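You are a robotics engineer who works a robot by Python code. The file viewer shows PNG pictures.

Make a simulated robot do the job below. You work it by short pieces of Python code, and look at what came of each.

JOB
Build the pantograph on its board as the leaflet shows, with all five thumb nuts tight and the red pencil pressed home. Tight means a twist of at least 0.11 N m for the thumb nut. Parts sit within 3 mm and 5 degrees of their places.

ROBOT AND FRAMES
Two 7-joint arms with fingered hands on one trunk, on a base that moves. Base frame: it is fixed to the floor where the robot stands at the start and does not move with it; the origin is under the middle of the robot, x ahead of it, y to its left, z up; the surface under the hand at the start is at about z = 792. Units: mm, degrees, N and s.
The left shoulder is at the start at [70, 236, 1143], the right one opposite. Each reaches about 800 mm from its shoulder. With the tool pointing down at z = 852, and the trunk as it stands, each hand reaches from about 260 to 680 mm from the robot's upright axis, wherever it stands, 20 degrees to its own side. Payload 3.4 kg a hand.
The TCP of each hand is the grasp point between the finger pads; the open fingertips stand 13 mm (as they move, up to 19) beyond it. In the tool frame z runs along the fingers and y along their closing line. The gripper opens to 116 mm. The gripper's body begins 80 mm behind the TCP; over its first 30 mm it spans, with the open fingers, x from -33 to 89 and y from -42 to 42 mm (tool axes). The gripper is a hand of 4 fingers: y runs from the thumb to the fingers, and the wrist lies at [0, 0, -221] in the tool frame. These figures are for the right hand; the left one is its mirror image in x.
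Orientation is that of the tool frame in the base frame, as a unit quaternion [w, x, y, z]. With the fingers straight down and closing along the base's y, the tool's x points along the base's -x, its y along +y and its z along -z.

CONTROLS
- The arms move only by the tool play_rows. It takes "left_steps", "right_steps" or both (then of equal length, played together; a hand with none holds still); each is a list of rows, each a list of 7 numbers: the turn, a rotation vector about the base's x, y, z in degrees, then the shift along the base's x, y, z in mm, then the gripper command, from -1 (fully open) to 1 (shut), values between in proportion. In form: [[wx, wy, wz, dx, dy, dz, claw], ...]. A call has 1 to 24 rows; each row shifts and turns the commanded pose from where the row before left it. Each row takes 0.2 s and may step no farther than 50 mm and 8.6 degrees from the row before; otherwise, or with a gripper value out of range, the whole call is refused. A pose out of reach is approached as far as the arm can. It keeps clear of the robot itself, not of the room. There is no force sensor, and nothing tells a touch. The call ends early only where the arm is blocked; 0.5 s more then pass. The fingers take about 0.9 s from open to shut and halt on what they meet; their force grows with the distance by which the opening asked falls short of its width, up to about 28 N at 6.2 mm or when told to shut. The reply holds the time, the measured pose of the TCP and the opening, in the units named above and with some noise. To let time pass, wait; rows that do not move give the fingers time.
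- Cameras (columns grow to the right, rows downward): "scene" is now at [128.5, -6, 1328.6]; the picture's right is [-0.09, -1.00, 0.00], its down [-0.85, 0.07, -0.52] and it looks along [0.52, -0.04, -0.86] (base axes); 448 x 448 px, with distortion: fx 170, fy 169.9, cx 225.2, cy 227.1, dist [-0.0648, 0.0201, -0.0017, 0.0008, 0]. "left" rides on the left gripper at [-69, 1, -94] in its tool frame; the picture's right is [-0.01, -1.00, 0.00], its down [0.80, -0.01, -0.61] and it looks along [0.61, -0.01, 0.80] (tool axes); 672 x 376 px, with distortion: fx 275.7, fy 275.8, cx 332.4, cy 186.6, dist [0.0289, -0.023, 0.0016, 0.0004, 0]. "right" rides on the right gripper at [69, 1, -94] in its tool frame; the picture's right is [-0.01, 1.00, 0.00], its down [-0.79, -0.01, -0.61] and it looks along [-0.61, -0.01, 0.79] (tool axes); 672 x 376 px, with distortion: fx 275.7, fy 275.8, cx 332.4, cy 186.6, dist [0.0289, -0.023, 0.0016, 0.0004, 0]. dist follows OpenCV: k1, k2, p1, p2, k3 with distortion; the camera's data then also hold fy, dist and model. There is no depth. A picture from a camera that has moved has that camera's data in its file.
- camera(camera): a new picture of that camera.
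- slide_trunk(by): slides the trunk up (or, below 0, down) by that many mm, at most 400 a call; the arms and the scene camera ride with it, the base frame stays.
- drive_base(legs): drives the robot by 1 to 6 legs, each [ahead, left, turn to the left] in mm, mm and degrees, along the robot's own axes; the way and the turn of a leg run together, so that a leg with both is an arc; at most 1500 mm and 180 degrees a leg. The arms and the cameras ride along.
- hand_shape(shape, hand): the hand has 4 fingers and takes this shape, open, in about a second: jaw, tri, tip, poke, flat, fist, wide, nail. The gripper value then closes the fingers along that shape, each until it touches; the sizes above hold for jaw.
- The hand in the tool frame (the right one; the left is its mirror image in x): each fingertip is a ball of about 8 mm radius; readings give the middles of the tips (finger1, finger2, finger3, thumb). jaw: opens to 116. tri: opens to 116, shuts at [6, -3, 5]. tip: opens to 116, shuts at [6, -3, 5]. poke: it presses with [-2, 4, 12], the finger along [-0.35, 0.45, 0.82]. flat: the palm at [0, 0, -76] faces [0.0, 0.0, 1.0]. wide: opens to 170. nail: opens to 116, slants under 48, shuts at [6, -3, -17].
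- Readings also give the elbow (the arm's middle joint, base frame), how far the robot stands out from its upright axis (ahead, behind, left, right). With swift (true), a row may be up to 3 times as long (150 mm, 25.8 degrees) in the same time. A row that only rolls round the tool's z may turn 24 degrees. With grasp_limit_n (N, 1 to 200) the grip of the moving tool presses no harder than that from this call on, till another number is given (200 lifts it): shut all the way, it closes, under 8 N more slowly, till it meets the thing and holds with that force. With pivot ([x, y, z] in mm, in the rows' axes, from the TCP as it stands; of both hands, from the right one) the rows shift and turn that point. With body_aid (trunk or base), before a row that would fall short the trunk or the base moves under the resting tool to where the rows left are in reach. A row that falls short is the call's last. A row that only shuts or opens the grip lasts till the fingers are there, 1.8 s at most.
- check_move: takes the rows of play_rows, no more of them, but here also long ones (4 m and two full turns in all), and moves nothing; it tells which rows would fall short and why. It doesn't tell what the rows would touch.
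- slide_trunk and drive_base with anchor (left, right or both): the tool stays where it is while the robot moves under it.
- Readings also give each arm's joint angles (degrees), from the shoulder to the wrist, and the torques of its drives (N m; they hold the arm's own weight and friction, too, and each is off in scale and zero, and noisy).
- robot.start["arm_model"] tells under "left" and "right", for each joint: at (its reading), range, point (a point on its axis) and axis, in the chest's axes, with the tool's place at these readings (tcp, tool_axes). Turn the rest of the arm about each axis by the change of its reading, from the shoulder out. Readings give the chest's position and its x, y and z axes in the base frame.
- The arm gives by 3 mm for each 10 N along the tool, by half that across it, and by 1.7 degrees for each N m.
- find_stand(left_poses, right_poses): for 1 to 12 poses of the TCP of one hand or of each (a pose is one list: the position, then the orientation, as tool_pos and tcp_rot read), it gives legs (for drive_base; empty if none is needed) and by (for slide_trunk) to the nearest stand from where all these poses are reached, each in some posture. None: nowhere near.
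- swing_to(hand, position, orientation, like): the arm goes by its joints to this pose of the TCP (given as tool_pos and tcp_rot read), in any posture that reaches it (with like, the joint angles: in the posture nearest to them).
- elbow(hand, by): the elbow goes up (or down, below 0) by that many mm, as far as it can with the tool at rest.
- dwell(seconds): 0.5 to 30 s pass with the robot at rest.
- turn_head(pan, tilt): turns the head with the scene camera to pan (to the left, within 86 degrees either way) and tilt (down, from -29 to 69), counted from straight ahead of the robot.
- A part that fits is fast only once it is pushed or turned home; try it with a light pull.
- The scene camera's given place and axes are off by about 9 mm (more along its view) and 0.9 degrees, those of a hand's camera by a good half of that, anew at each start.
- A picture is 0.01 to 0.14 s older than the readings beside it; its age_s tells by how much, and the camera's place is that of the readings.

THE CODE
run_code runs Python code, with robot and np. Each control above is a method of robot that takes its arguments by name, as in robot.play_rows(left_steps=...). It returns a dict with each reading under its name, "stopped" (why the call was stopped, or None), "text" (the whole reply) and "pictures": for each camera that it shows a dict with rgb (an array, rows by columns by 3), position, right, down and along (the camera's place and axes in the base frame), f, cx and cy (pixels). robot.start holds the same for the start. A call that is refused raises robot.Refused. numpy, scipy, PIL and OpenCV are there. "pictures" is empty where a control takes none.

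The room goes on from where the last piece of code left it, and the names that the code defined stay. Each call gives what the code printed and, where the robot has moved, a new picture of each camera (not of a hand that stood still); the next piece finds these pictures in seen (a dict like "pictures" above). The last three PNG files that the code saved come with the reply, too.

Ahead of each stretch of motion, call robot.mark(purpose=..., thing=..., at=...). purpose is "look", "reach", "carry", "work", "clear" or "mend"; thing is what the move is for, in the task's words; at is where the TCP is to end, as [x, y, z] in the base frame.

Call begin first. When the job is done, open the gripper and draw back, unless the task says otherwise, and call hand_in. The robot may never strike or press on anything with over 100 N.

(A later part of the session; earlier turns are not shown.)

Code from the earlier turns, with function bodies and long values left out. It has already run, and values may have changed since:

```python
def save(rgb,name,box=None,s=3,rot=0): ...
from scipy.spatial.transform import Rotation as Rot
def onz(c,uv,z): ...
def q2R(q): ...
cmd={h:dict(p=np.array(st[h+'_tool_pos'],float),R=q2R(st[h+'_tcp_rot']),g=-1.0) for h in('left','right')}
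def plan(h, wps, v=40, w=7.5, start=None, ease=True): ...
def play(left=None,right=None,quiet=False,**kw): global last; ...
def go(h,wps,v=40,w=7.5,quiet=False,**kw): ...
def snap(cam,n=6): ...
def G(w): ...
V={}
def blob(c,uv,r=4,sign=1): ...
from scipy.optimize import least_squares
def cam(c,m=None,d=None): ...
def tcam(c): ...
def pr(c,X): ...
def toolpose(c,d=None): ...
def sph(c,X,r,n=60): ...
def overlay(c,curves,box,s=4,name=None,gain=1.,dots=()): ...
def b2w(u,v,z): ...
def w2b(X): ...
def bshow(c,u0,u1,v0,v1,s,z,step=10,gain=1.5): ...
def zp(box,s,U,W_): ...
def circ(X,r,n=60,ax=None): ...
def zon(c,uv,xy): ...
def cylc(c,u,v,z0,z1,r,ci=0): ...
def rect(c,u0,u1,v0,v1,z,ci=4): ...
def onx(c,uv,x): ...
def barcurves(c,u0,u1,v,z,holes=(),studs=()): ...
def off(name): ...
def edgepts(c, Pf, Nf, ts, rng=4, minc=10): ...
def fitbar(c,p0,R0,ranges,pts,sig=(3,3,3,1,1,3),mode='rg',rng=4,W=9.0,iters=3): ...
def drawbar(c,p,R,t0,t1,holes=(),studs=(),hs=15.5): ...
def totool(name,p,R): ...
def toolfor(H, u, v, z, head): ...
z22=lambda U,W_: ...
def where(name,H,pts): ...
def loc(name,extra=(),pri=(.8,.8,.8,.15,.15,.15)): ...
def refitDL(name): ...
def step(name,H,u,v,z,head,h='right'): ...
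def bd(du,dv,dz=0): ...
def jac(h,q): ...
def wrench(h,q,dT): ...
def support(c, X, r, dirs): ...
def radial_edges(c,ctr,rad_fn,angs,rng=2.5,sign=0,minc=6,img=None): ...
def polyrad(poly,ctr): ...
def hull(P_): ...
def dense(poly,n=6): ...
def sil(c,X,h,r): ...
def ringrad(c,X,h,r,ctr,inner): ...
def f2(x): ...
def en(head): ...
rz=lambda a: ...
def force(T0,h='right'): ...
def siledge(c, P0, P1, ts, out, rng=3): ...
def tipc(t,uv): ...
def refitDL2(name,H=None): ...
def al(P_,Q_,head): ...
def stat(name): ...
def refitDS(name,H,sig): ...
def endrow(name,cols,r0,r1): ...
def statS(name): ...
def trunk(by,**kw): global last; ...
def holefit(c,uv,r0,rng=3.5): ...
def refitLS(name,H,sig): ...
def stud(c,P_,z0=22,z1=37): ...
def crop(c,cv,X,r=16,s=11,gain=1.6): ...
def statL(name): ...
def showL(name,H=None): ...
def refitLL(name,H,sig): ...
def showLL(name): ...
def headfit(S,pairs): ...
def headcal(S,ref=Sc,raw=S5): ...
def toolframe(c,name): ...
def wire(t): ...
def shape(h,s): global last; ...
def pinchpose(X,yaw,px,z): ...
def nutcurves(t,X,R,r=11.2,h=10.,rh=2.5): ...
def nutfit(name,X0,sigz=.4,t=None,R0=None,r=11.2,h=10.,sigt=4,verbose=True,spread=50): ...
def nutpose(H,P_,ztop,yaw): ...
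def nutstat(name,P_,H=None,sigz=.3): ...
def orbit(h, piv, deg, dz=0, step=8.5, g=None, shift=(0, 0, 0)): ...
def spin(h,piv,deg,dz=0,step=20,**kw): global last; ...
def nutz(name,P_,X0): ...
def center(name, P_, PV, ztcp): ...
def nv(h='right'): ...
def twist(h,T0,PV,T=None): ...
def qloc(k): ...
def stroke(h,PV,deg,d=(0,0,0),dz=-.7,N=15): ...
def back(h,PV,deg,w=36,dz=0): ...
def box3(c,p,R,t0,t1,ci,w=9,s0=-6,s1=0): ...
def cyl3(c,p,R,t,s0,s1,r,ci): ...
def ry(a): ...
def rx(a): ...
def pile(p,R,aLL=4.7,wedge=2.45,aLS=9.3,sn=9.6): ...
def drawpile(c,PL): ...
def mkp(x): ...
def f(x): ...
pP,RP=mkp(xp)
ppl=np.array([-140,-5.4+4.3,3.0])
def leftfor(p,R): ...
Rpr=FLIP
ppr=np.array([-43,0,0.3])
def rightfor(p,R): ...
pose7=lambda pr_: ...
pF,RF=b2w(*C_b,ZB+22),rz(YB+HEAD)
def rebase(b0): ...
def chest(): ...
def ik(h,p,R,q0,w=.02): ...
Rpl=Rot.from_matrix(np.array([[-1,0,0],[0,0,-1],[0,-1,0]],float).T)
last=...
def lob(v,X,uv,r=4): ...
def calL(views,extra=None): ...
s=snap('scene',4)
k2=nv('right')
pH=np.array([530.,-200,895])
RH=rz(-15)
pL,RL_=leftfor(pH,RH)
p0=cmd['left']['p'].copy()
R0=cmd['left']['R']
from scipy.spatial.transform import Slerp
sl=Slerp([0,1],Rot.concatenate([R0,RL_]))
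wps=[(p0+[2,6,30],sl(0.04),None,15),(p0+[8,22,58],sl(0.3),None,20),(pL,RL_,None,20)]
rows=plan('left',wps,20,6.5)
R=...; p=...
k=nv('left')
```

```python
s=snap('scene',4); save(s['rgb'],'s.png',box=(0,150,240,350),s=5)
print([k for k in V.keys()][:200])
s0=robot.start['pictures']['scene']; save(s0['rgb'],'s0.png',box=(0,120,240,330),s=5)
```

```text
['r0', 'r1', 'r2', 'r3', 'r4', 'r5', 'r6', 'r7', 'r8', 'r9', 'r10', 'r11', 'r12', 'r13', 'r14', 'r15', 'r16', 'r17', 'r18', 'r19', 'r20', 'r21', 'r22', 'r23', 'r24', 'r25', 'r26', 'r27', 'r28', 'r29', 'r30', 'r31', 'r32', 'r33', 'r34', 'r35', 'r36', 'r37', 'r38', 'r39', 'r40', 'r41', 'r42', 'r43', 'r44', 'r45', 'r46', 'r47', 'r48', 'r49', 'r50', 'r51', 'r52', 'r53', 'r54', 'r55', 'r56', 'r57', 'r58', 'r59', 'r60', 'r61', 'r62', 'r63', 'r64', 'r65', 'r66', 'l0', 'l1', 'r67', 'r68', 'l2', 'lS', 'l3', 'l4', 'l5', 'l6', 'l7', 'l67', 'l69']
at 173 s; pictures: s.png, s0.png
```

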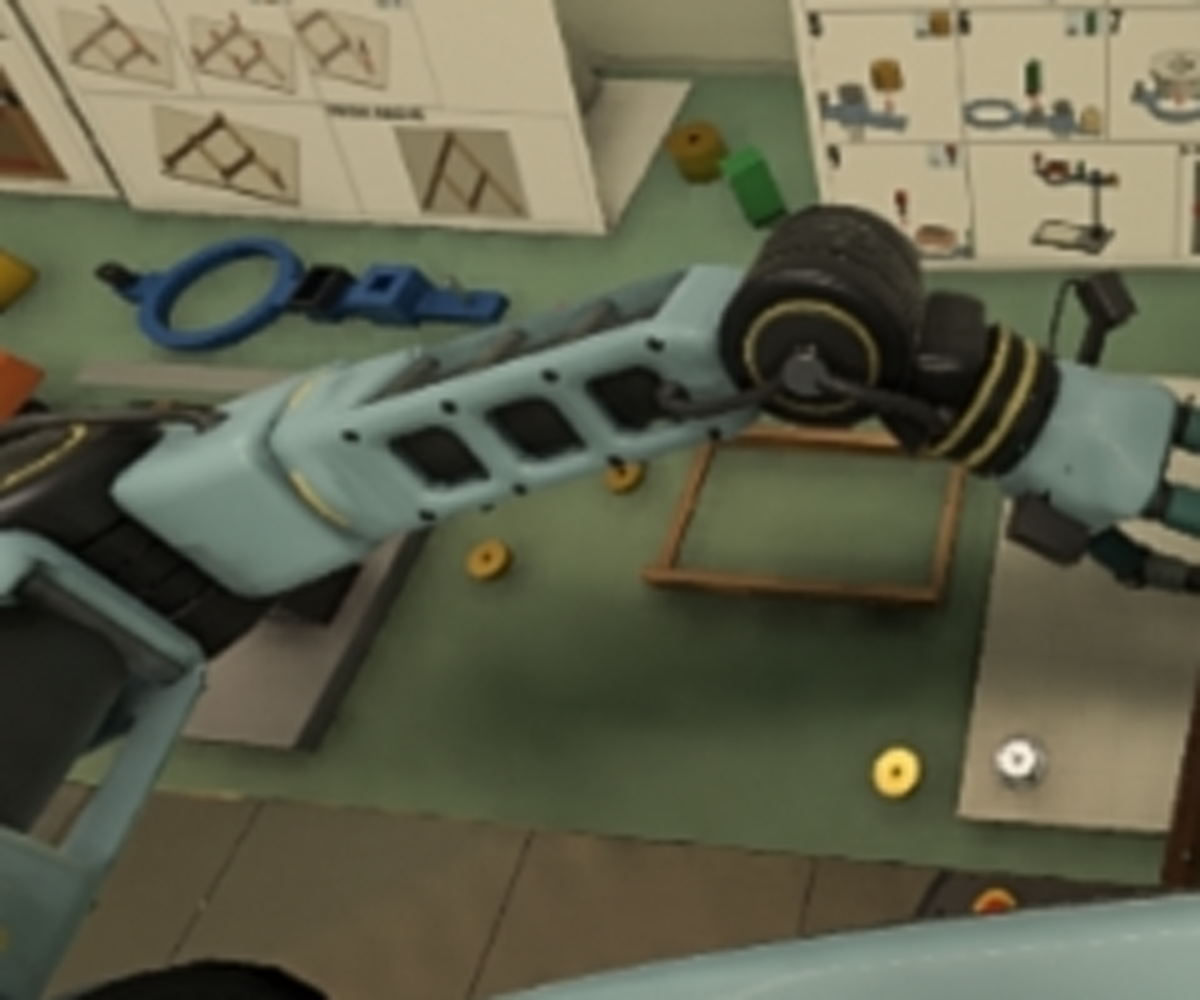

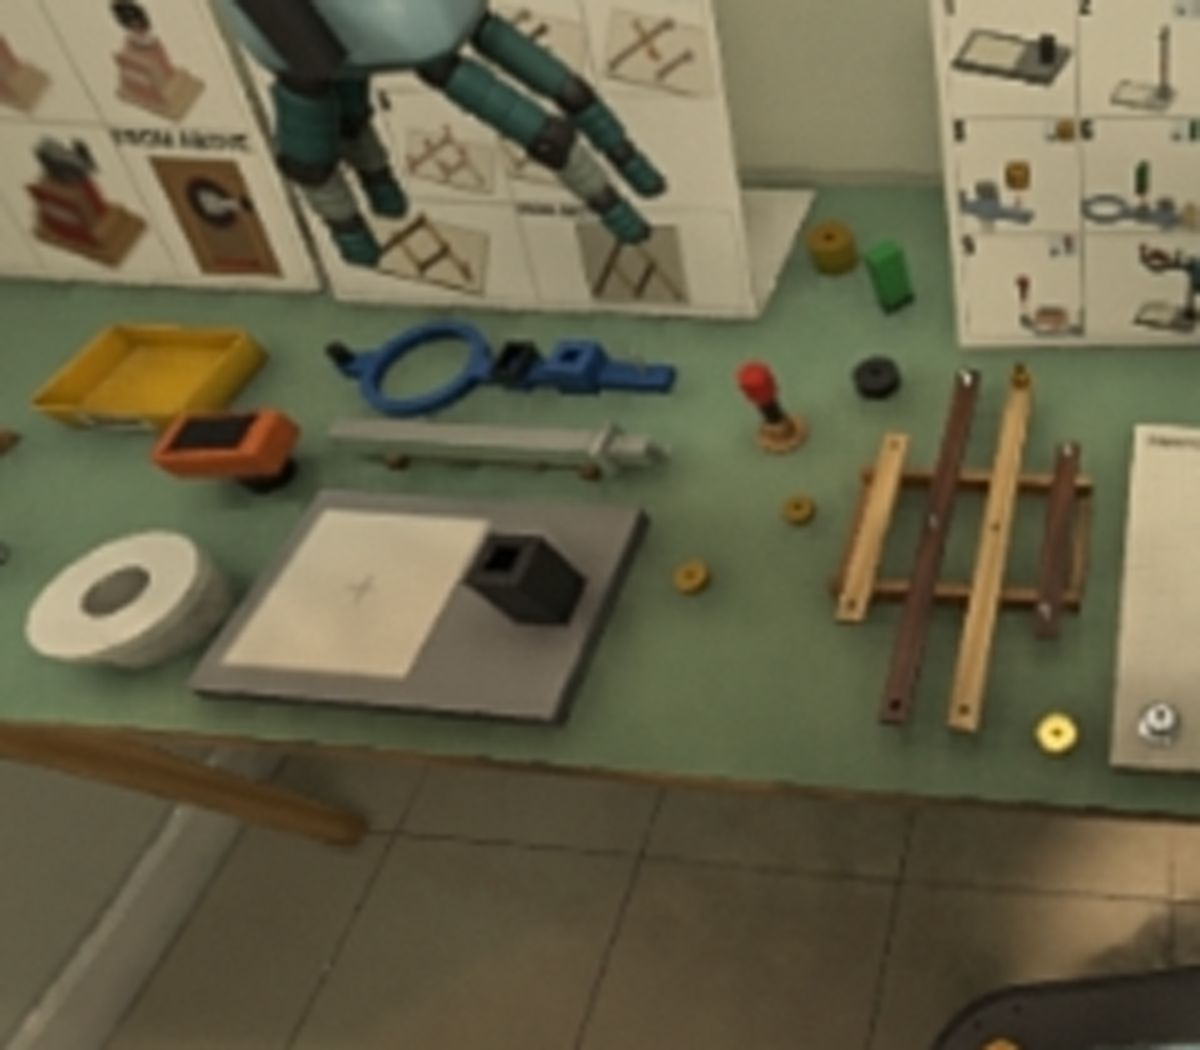

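```python
play(left=rows[12:15])
print(last['left_elbow'])
if last['left_elbow'][2]>935:
    play(left=rows[15:])
print(last['left_elbow'],last['left_fingertips'])
k=nv('left');print(k)
k2=nv('right'); save(V[k2]['rgb'],'r.png',s=2);print(k2)
s=snap('scene',4); save(s['rgb'],'s.png',box=(0,150,360,350),s=4)
```

```text
left t 174.4 pos [ 392.3 -172.5  896.5] err [ 0.81 -0.33  1.08] rerr [-0.12 -0.17  0.04] w 13.7 J [ 41.6  42.5 -67.9 124.6 -73.3  42.3 -56.3] T [6.62, 0.88, 5.73, 2.78, 0.73, -0.77, -0.14] stop None
[338.2, 312.0, 941.6]
left t 175.6 pos [ 394.1 -165.1  898.3] err [-0.39 -0.27  0.3 ] rerr [-0.3   0.2   0.05] w 13.7 J [ 23.   40.5 -57.5 117.9 -52.8  44.4 -84.8] T [5.66, 0.48, 4.74, 3.56, 0.98, -0.15, -0.14] stop None
[285.7, 304.2, 898.0] [[-19.4, 14.3, 4.3], [19.1, 15.0, 3.6], [19.1, -13.6, 4.0], [-18.9, -12.1, 3.7]]
l70
r71
at 176 s; pictures: scene, left, r.png, s.png
```

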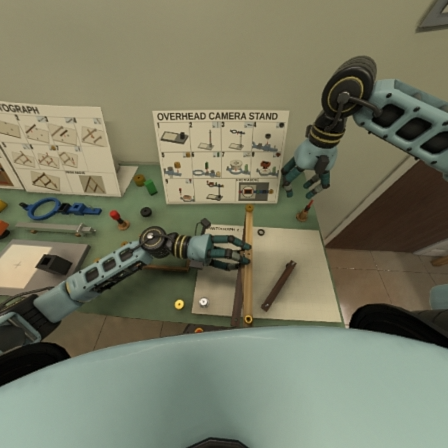

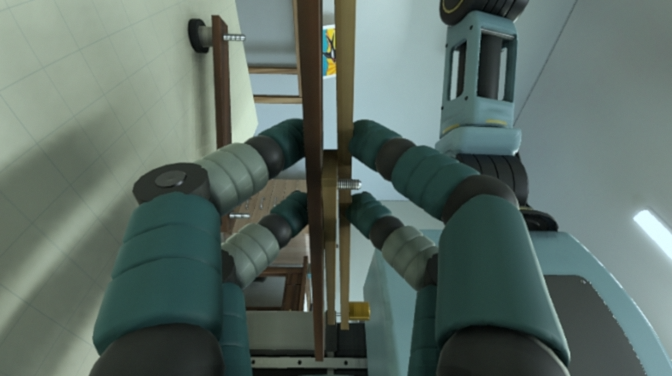

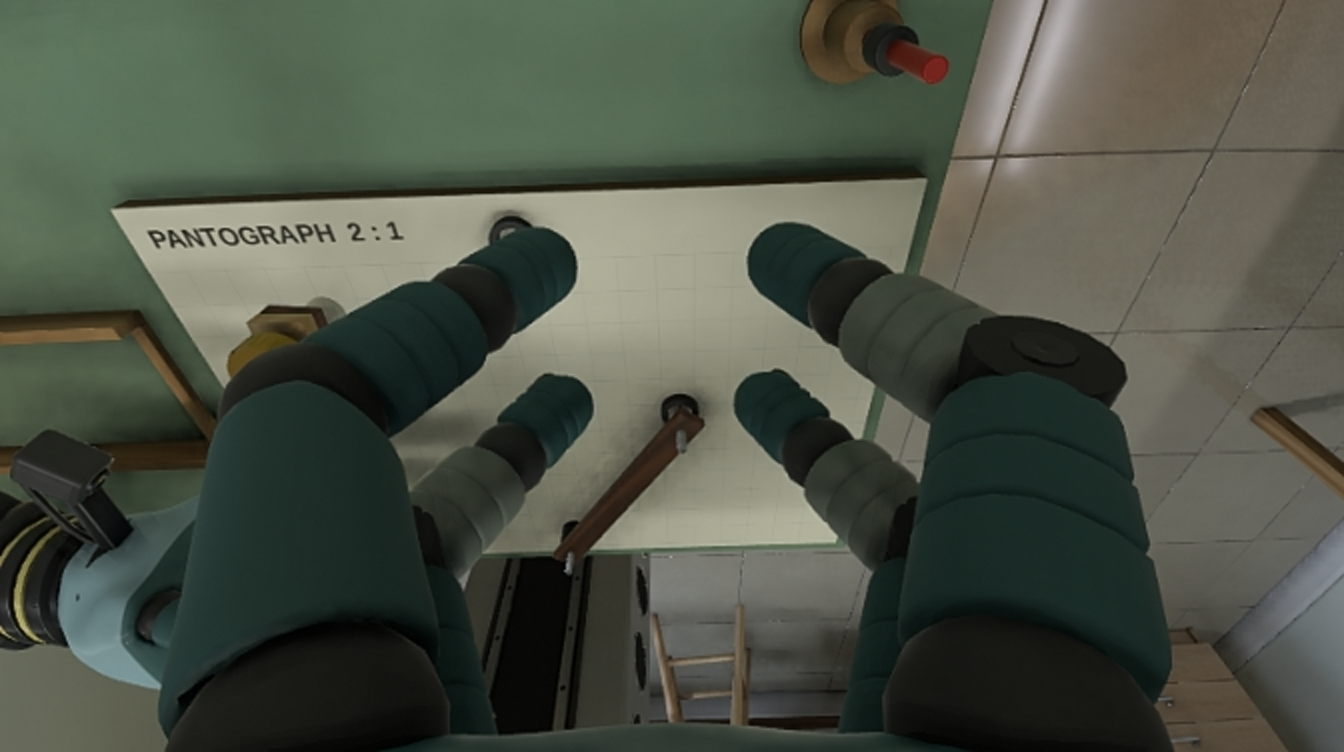

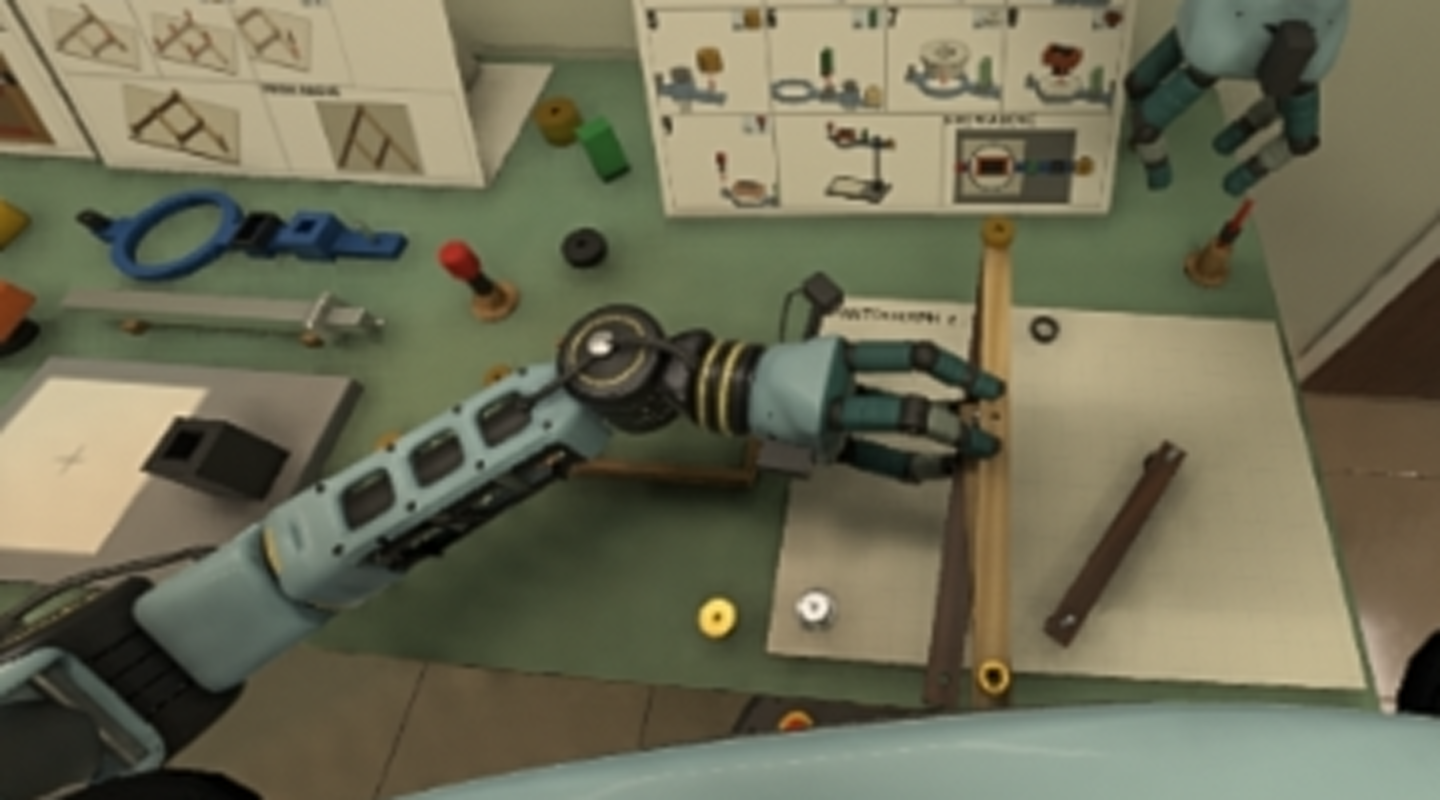

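```python
pR,RR=rightfor(pH,RH)
robot.mark(purpose="mend",thing="tipped bars",at=[float(x) for x in pR])
shape('right','jaw')
go('right',[(pR+[0,0,42],RR,G(32))],v=30)
k2=nv('right');print(k2)
c=cam(k2)
pl_=np.array(last['left_tool_pos']);Rl_=q2R(last['left_tcp_rot'])
Rp=Rl_*Rpl.inv();pp=pl_-Rp.apply([-140.1,0,3.9]);print(pp,Rp.as_euler('ZYX',degrees=True))
overlay(c,drawpile(c,pile(pp,Rp)),(220,0,460,376),4,'o.png',gain=1.3)
save(V[k2]['rgb'],'r.png',box=(220,0,460,376),s=4)
```

```text
jaw 116.0 [[18.8, 64.0, 5.1], [-18.9, 64.2, 5.6], [-18.7, -64.0, 5.2], [17.9, -65.2, 4.4]]
right t 179.1 pos [ 490.4 -190.5  939.2] err [ 1.93 -1.63  1.9 ] rerr [-0.34  0.04  0.64] w 32.8 J [ 90.9  40.  -79.  120.2 -83.8 100.    5.3] T [10.18, 1.36, 7.57, -0.49, 0.04, -0.06, 0.02] stop None
r72
[ 530.04 -200.17  893.81] [-14.95   0.12  -0.34]
at 179 s; pictures: scene, right, o.png, r.png
```

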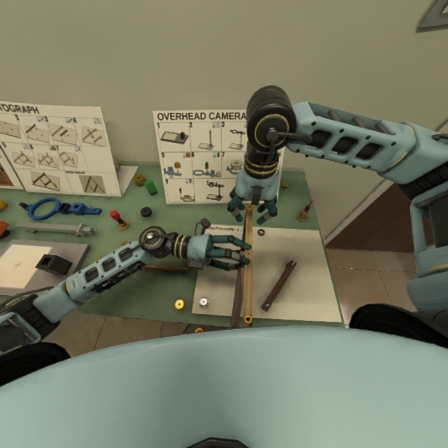

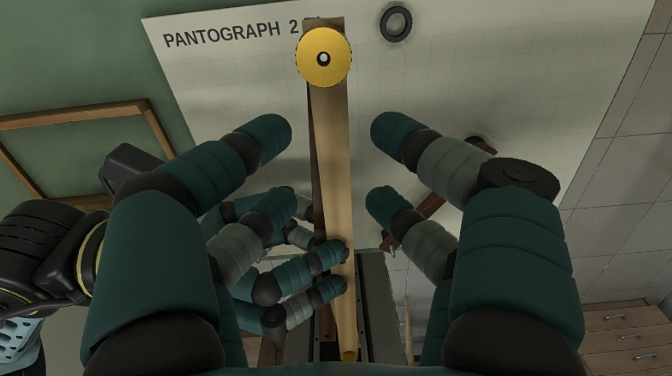

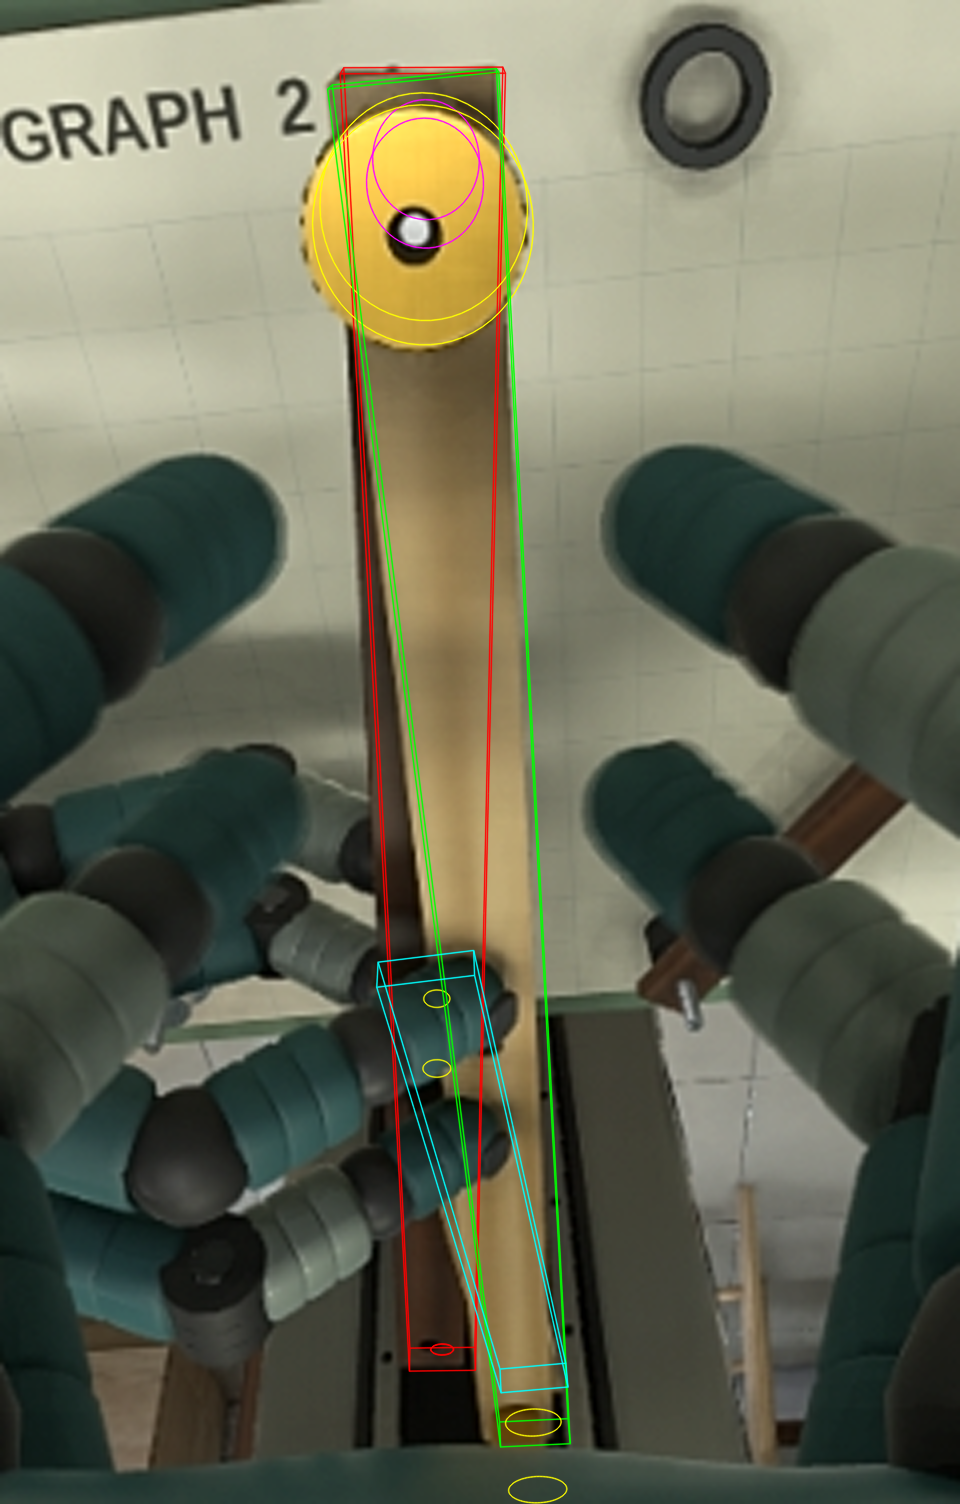

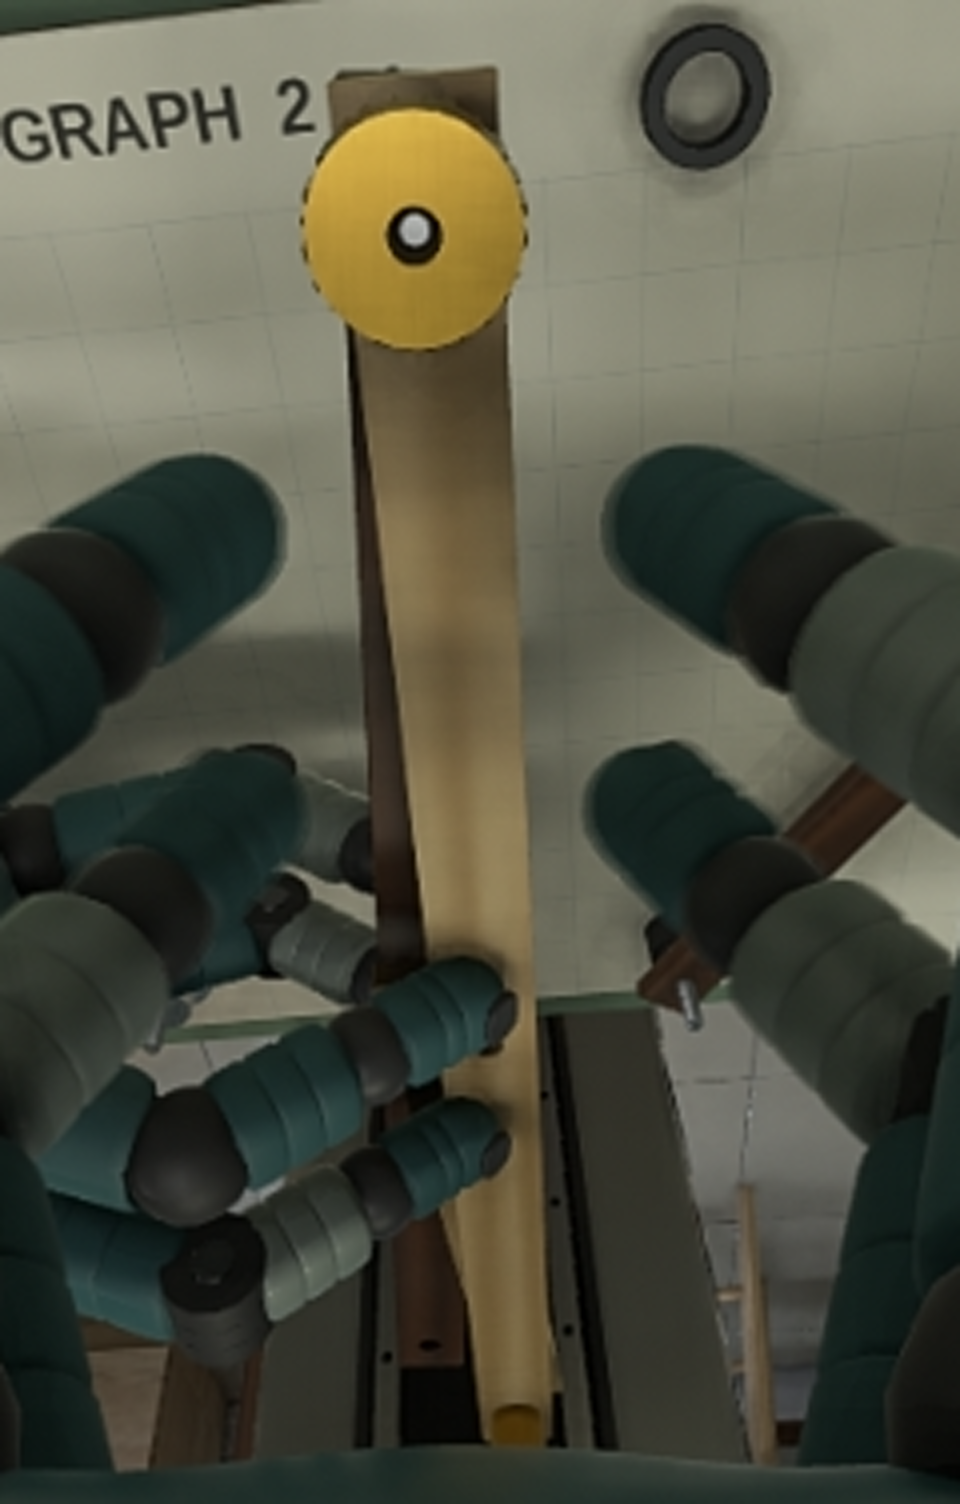

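```python
k2=nv('right');c=cam(k2);print(k2)
# hand-picked features (4x crop from (220,0)) : stud tip, A hole, DL left edge points, LL edges
def P4(x,y,box=(220,0),s=4): return np.array([(x+.5)/s-.5+box[0],(y+.5)/s-.5+box[1]])
```

```text
r73
at 179 s; pictures: none, as the robot has not moved
```

```python
def fitDL(c,p0,R0,pts,ts,sig=(3,3,1.2,.5,.5,2),sides=(9,),rng=3,mode='rg'):
    x=np.zeros(6);pose=lambda x:(p0+x[:3],R0*Rot.from_rotvec(x[3:],degrees=True))
    s=least_squares(lambda x:np.concatenate([x/np.array(sig)]+[(pr(c,pose(x)[0]+pose(x)[1].apply(X))[0]-uv)/.25 for X,uv in pts]),x);x=s.x
    for it in range(2):
        p,R=pose(x);E=[]
        for sd in sides: E+=[(t,sd,q,n) for t,q,n in edgepts(c,lambda t:p+R.apply([t,sd*8.94/9,0]),mode,ts,rng if it==0 else 1.5,minc=4)]
        Lp=np.array([[t,sd*8.94/9,0] for t,sd,q,n in E]);Q=np.array([e[2] for e in E]);N=np.array([e[3] for e in E])
        def f(x):
            p,R=pose(x);r=[x/np.array(sig),((pr(c,p+R.apply(Lp))-Q)*N).sum(1)/.8]
            for X,uv in pts: r.append((pr(c,p+R.apply(X))[0]-uv)/.25)
            return np.concatenate(r)
        s=least_squares(f,x,loss='soft_l1');x=s.x
    r=f(x);print('n',len(E),'edge',(r[6:6+len(E)]*.8).round(1),'pts',r[6+len(E):]*.25,'x',x,'sd',np.sqrt(np.diag(np.linalg.inv(s.jac.T@s.jac))))
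    return pose(x)
hA=blob(c,P4(429,1346),3);tC=blob(c,P4(414,230),3,-1);print(hA,tC)
p1,R1=fitDL(c,pp,Rp,[([-280,0,0],hA),([0,0,16],tC)],np.arange(-75,-15,4.),mode='lum')
print(p1,R1.as_euler('ZYX',degrees=True))
overlay(c,drawpile(c,pile(p1,R1,aLL=4.5,sn=10)),(260,0,400,376),4,'o.png',gain=1.3);
```

```text
[326.97 335.72] [323.24  55.14]
n 15 edge [ 0.4  0.2  0.1  0.3  0.2  0.   0.1  0.   0.  -0.  -0.1 -0.  -0.2 -0.1 -0.1] pts [-0.04  0.01 -0.03 -0.  ] x [ 0.63  0.77 -0.08  0.09 -0.19 -0.49] sd [0.27 0.17 1.07 0.41 0.2  0.06]
[ 530.67 -199.41  893.73] [-15.44  -0.07  -0.25]
at 179 s; pictures: o.png
```

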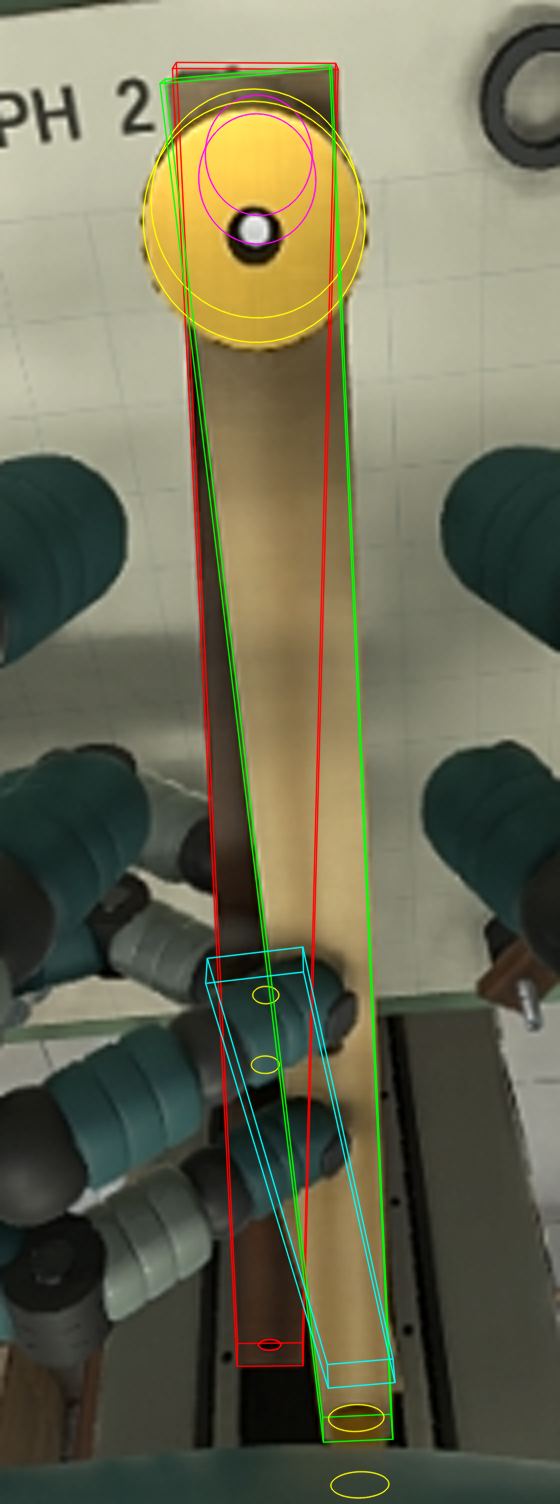

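```python
o,oR=off(k2);print(o,oR.as_rotvec(degrees=True))
RG=rz(R1.as_euler('ZYX',degrees=True)[0])*Rpr
pG=p1+R1.apply([-43,0,-0.2])
go('right',[(pG+o+R1.apply([0,-1,22]),oR*RG,G(34),20),(pG+o+R1.apply([0,-1,4]),None,None,8)])
k2=nv('right');k=nv('left');print(k,k2)
c=cam(k2)
overlay(c,drawpile(c,pile(p1,R1,aLL=4.5,sn=10)),(220,0,460,376),3,'o.png',gain=1.3);
save(V[k]['rgb'],'l.png',box=(200,0,480,200),s=4)
tp,tR=toolpose(V[k2]);print(R1.inv().apply(tp-p1),(R1.inv()*tR*Rpr.inv()).as_rotvec(degrees=True))
```

```text
[-1.36  2.08 -1.78] [ 0.33  0.01 -0.58]
right t 180.7 pos [ 490.4 -188.   897.7] err [ 2.8  -1.18  2.  ] rerr [-0.22 -0.03  0.73] w 33.1 J [ 86.6  40.4 -82.5 121.1 -89.6  95.8   5.9] T [10.87, 0.31, 7.35, 0.06, -0.15, -0.03, 0.07] stop None
l75 r74
[-42.1    0.5    3.86] [0.34 0.13 0.11]
at 181 s; pictures: scene, right, o.png, l.png
```

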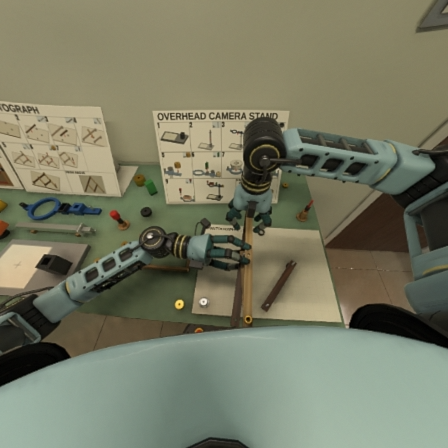

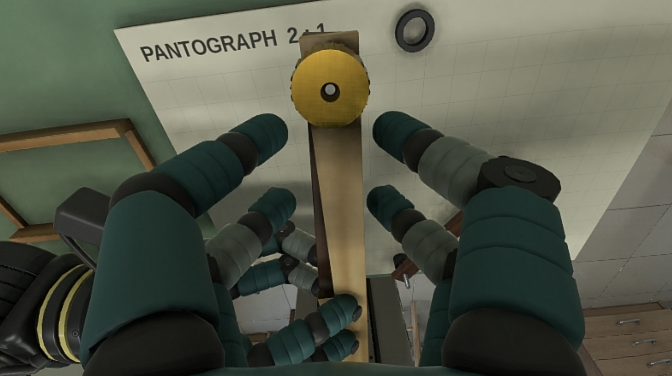

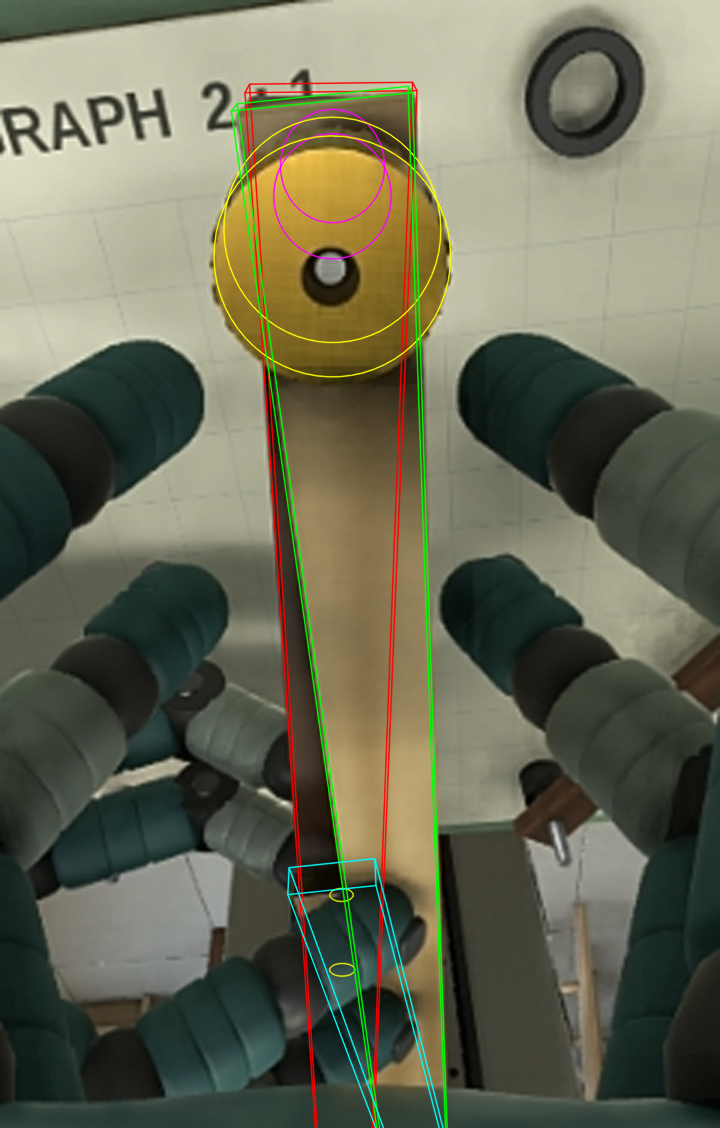

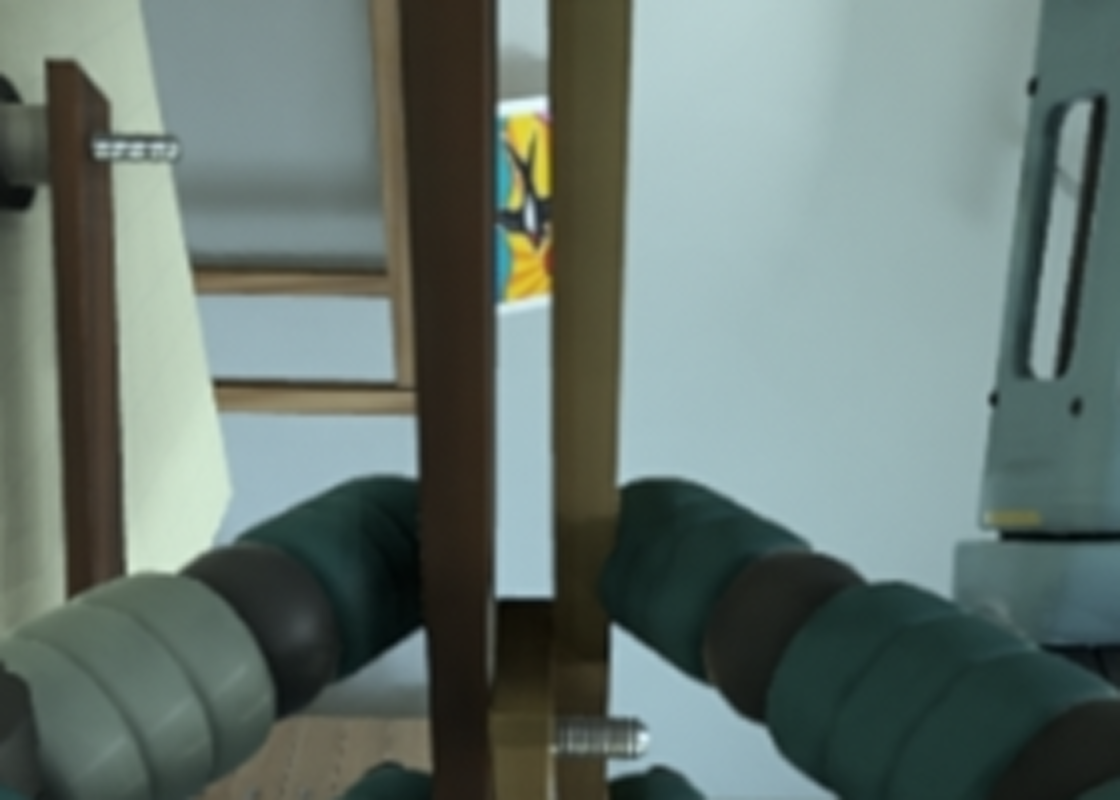

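```python
for kk in['r73','r74']:
    c=cam(kk)
    PLs=pile(p1,R1,aLL=4.5)
    pLL,RLL=fitbar(c,*PLs[1],[(-105,-22)],[],sig=(.01,3,3,.5,.3,2),mode='lum',W=8.94)
    print(R1.inv().apply(pLL-p1))
c=cam('r74')
# stud tip and nut
tC=blob(c,pr(c,p1+R1.apply([0,0,16]))[0]+[0,2],4,-1);print(tC,R1.inv().apply(onz(c,tC,p1[2]+16)-p1))
save(V['r74']['rgb'],'r.png',box=(280,20,390,140),s=8)
```

```text
n 56 edge rms 0.2 pts [] x [-0.   -0.69  0.36  0.   -0.06 -0.23] sd [0.01 0.13 0.78 0.5  0.3  0.11]
[ 0.18 -0.67  6.87]
n 55 edge rms 0.29 pts [] x [-0.   -0.36 -0.34 -0.   -0.09 -0.16] sd [0.01 0.11 0.53 0.5  0.3  0.09]
[ 0.1  -0.34  6.17]
[332.73  87.66] [-0.72 -0.71 16.  ]
at 181 s; pictures: r.png
```

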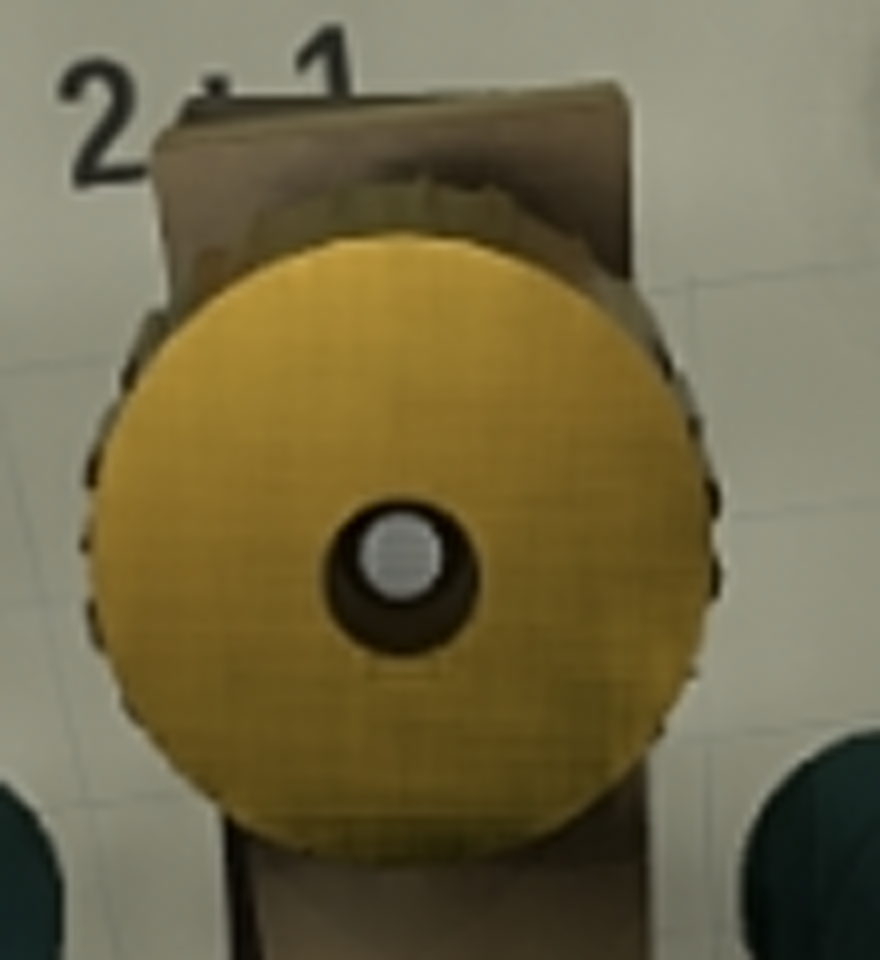

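```python
T0r=np.array(last['right_joint torques']);T0l=np.array(last['left_joint torques'])
go('right',[(cmd['right']['p']+R1.apply([0,-0.6,-4.2]),None,None,3)])
tp=np.array(last['right_tool_pos']);print(R1.inv().apply(tp-p1))
k2=nv('right');tp,tR=toolpose(V[k2]);print(k2,R1.inv().apply(tp-p1))
play(right=[[0,0,0,0,0,0,G(26)],[0,0,0,0,0,0,G(22)],[0,0,0,0,0,0,1.0]],grasp_limit_n=24)
print(last['right_fingertips'],last['left_fingertips'],last['left_tool_pos'])
k2=nv('right');k=nv('left');print(k,k2)
c=cam(k2)
overlay(c,drawpile(c,pile(p1,R1,aLL=4.5,sn=10)),(220,0,460,376),3,'o.png',gain=1.3);
save(V[k]['rgb'],'l.png',box=(200,0,480,376),s=3)
tp,tR=toolpose(V[k2]);print(R1.inv().apply(tp-p1),(R1.inv()*tR*Rpr.inv()).as_rotvec(degrees=True))
```

```text
right t 181.6 pos [ 491.1 -187.4  893.9] err [3.66 0.02 2.4 ] rerr [-0.1  -0.04  0.73] w 33.1 J [ 86.1  40.5 -82.8 121.1 -90.2  95.4   5.9] T [10.86, 0.24, 7.49, -0.16, -0.09, -0.02, 0.08] stop None
[-41.34   1.03   0.23]
r76 [-41.58   1.17  -0.15]
right t 183.9 pos [ 491.4 -186.5  894.1] err [3.96 0.92 2.6 ] rerr [-0.12 -0.16  0.73] w 23.7 J [ 86.2  40.4 -82.8 121.3 -90.3  95.4   6. ] T [10.96, 0.74, 8.21, -0.14, 0.36, -0.32, 0.03] stop None
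[[19.1, 12.9, 2.8], [-19.2, 12.4, 1.3], [-18.7, -14.2, 2.5], [18.3, -15.3, 1.8]] [[-18.4, 14.4, 4.4], [19.1, 15.0, 3.6], [19.1, -13.6, 4.0], [-19.7, -13.0, 4.0]] [394.5, -163.5, 898.5]
l78 r77
[-41.9    1.64   0.3 ] [0.49 0.01 0.12]
at 184 s; pictures: scene, right, o.png, l.png
```

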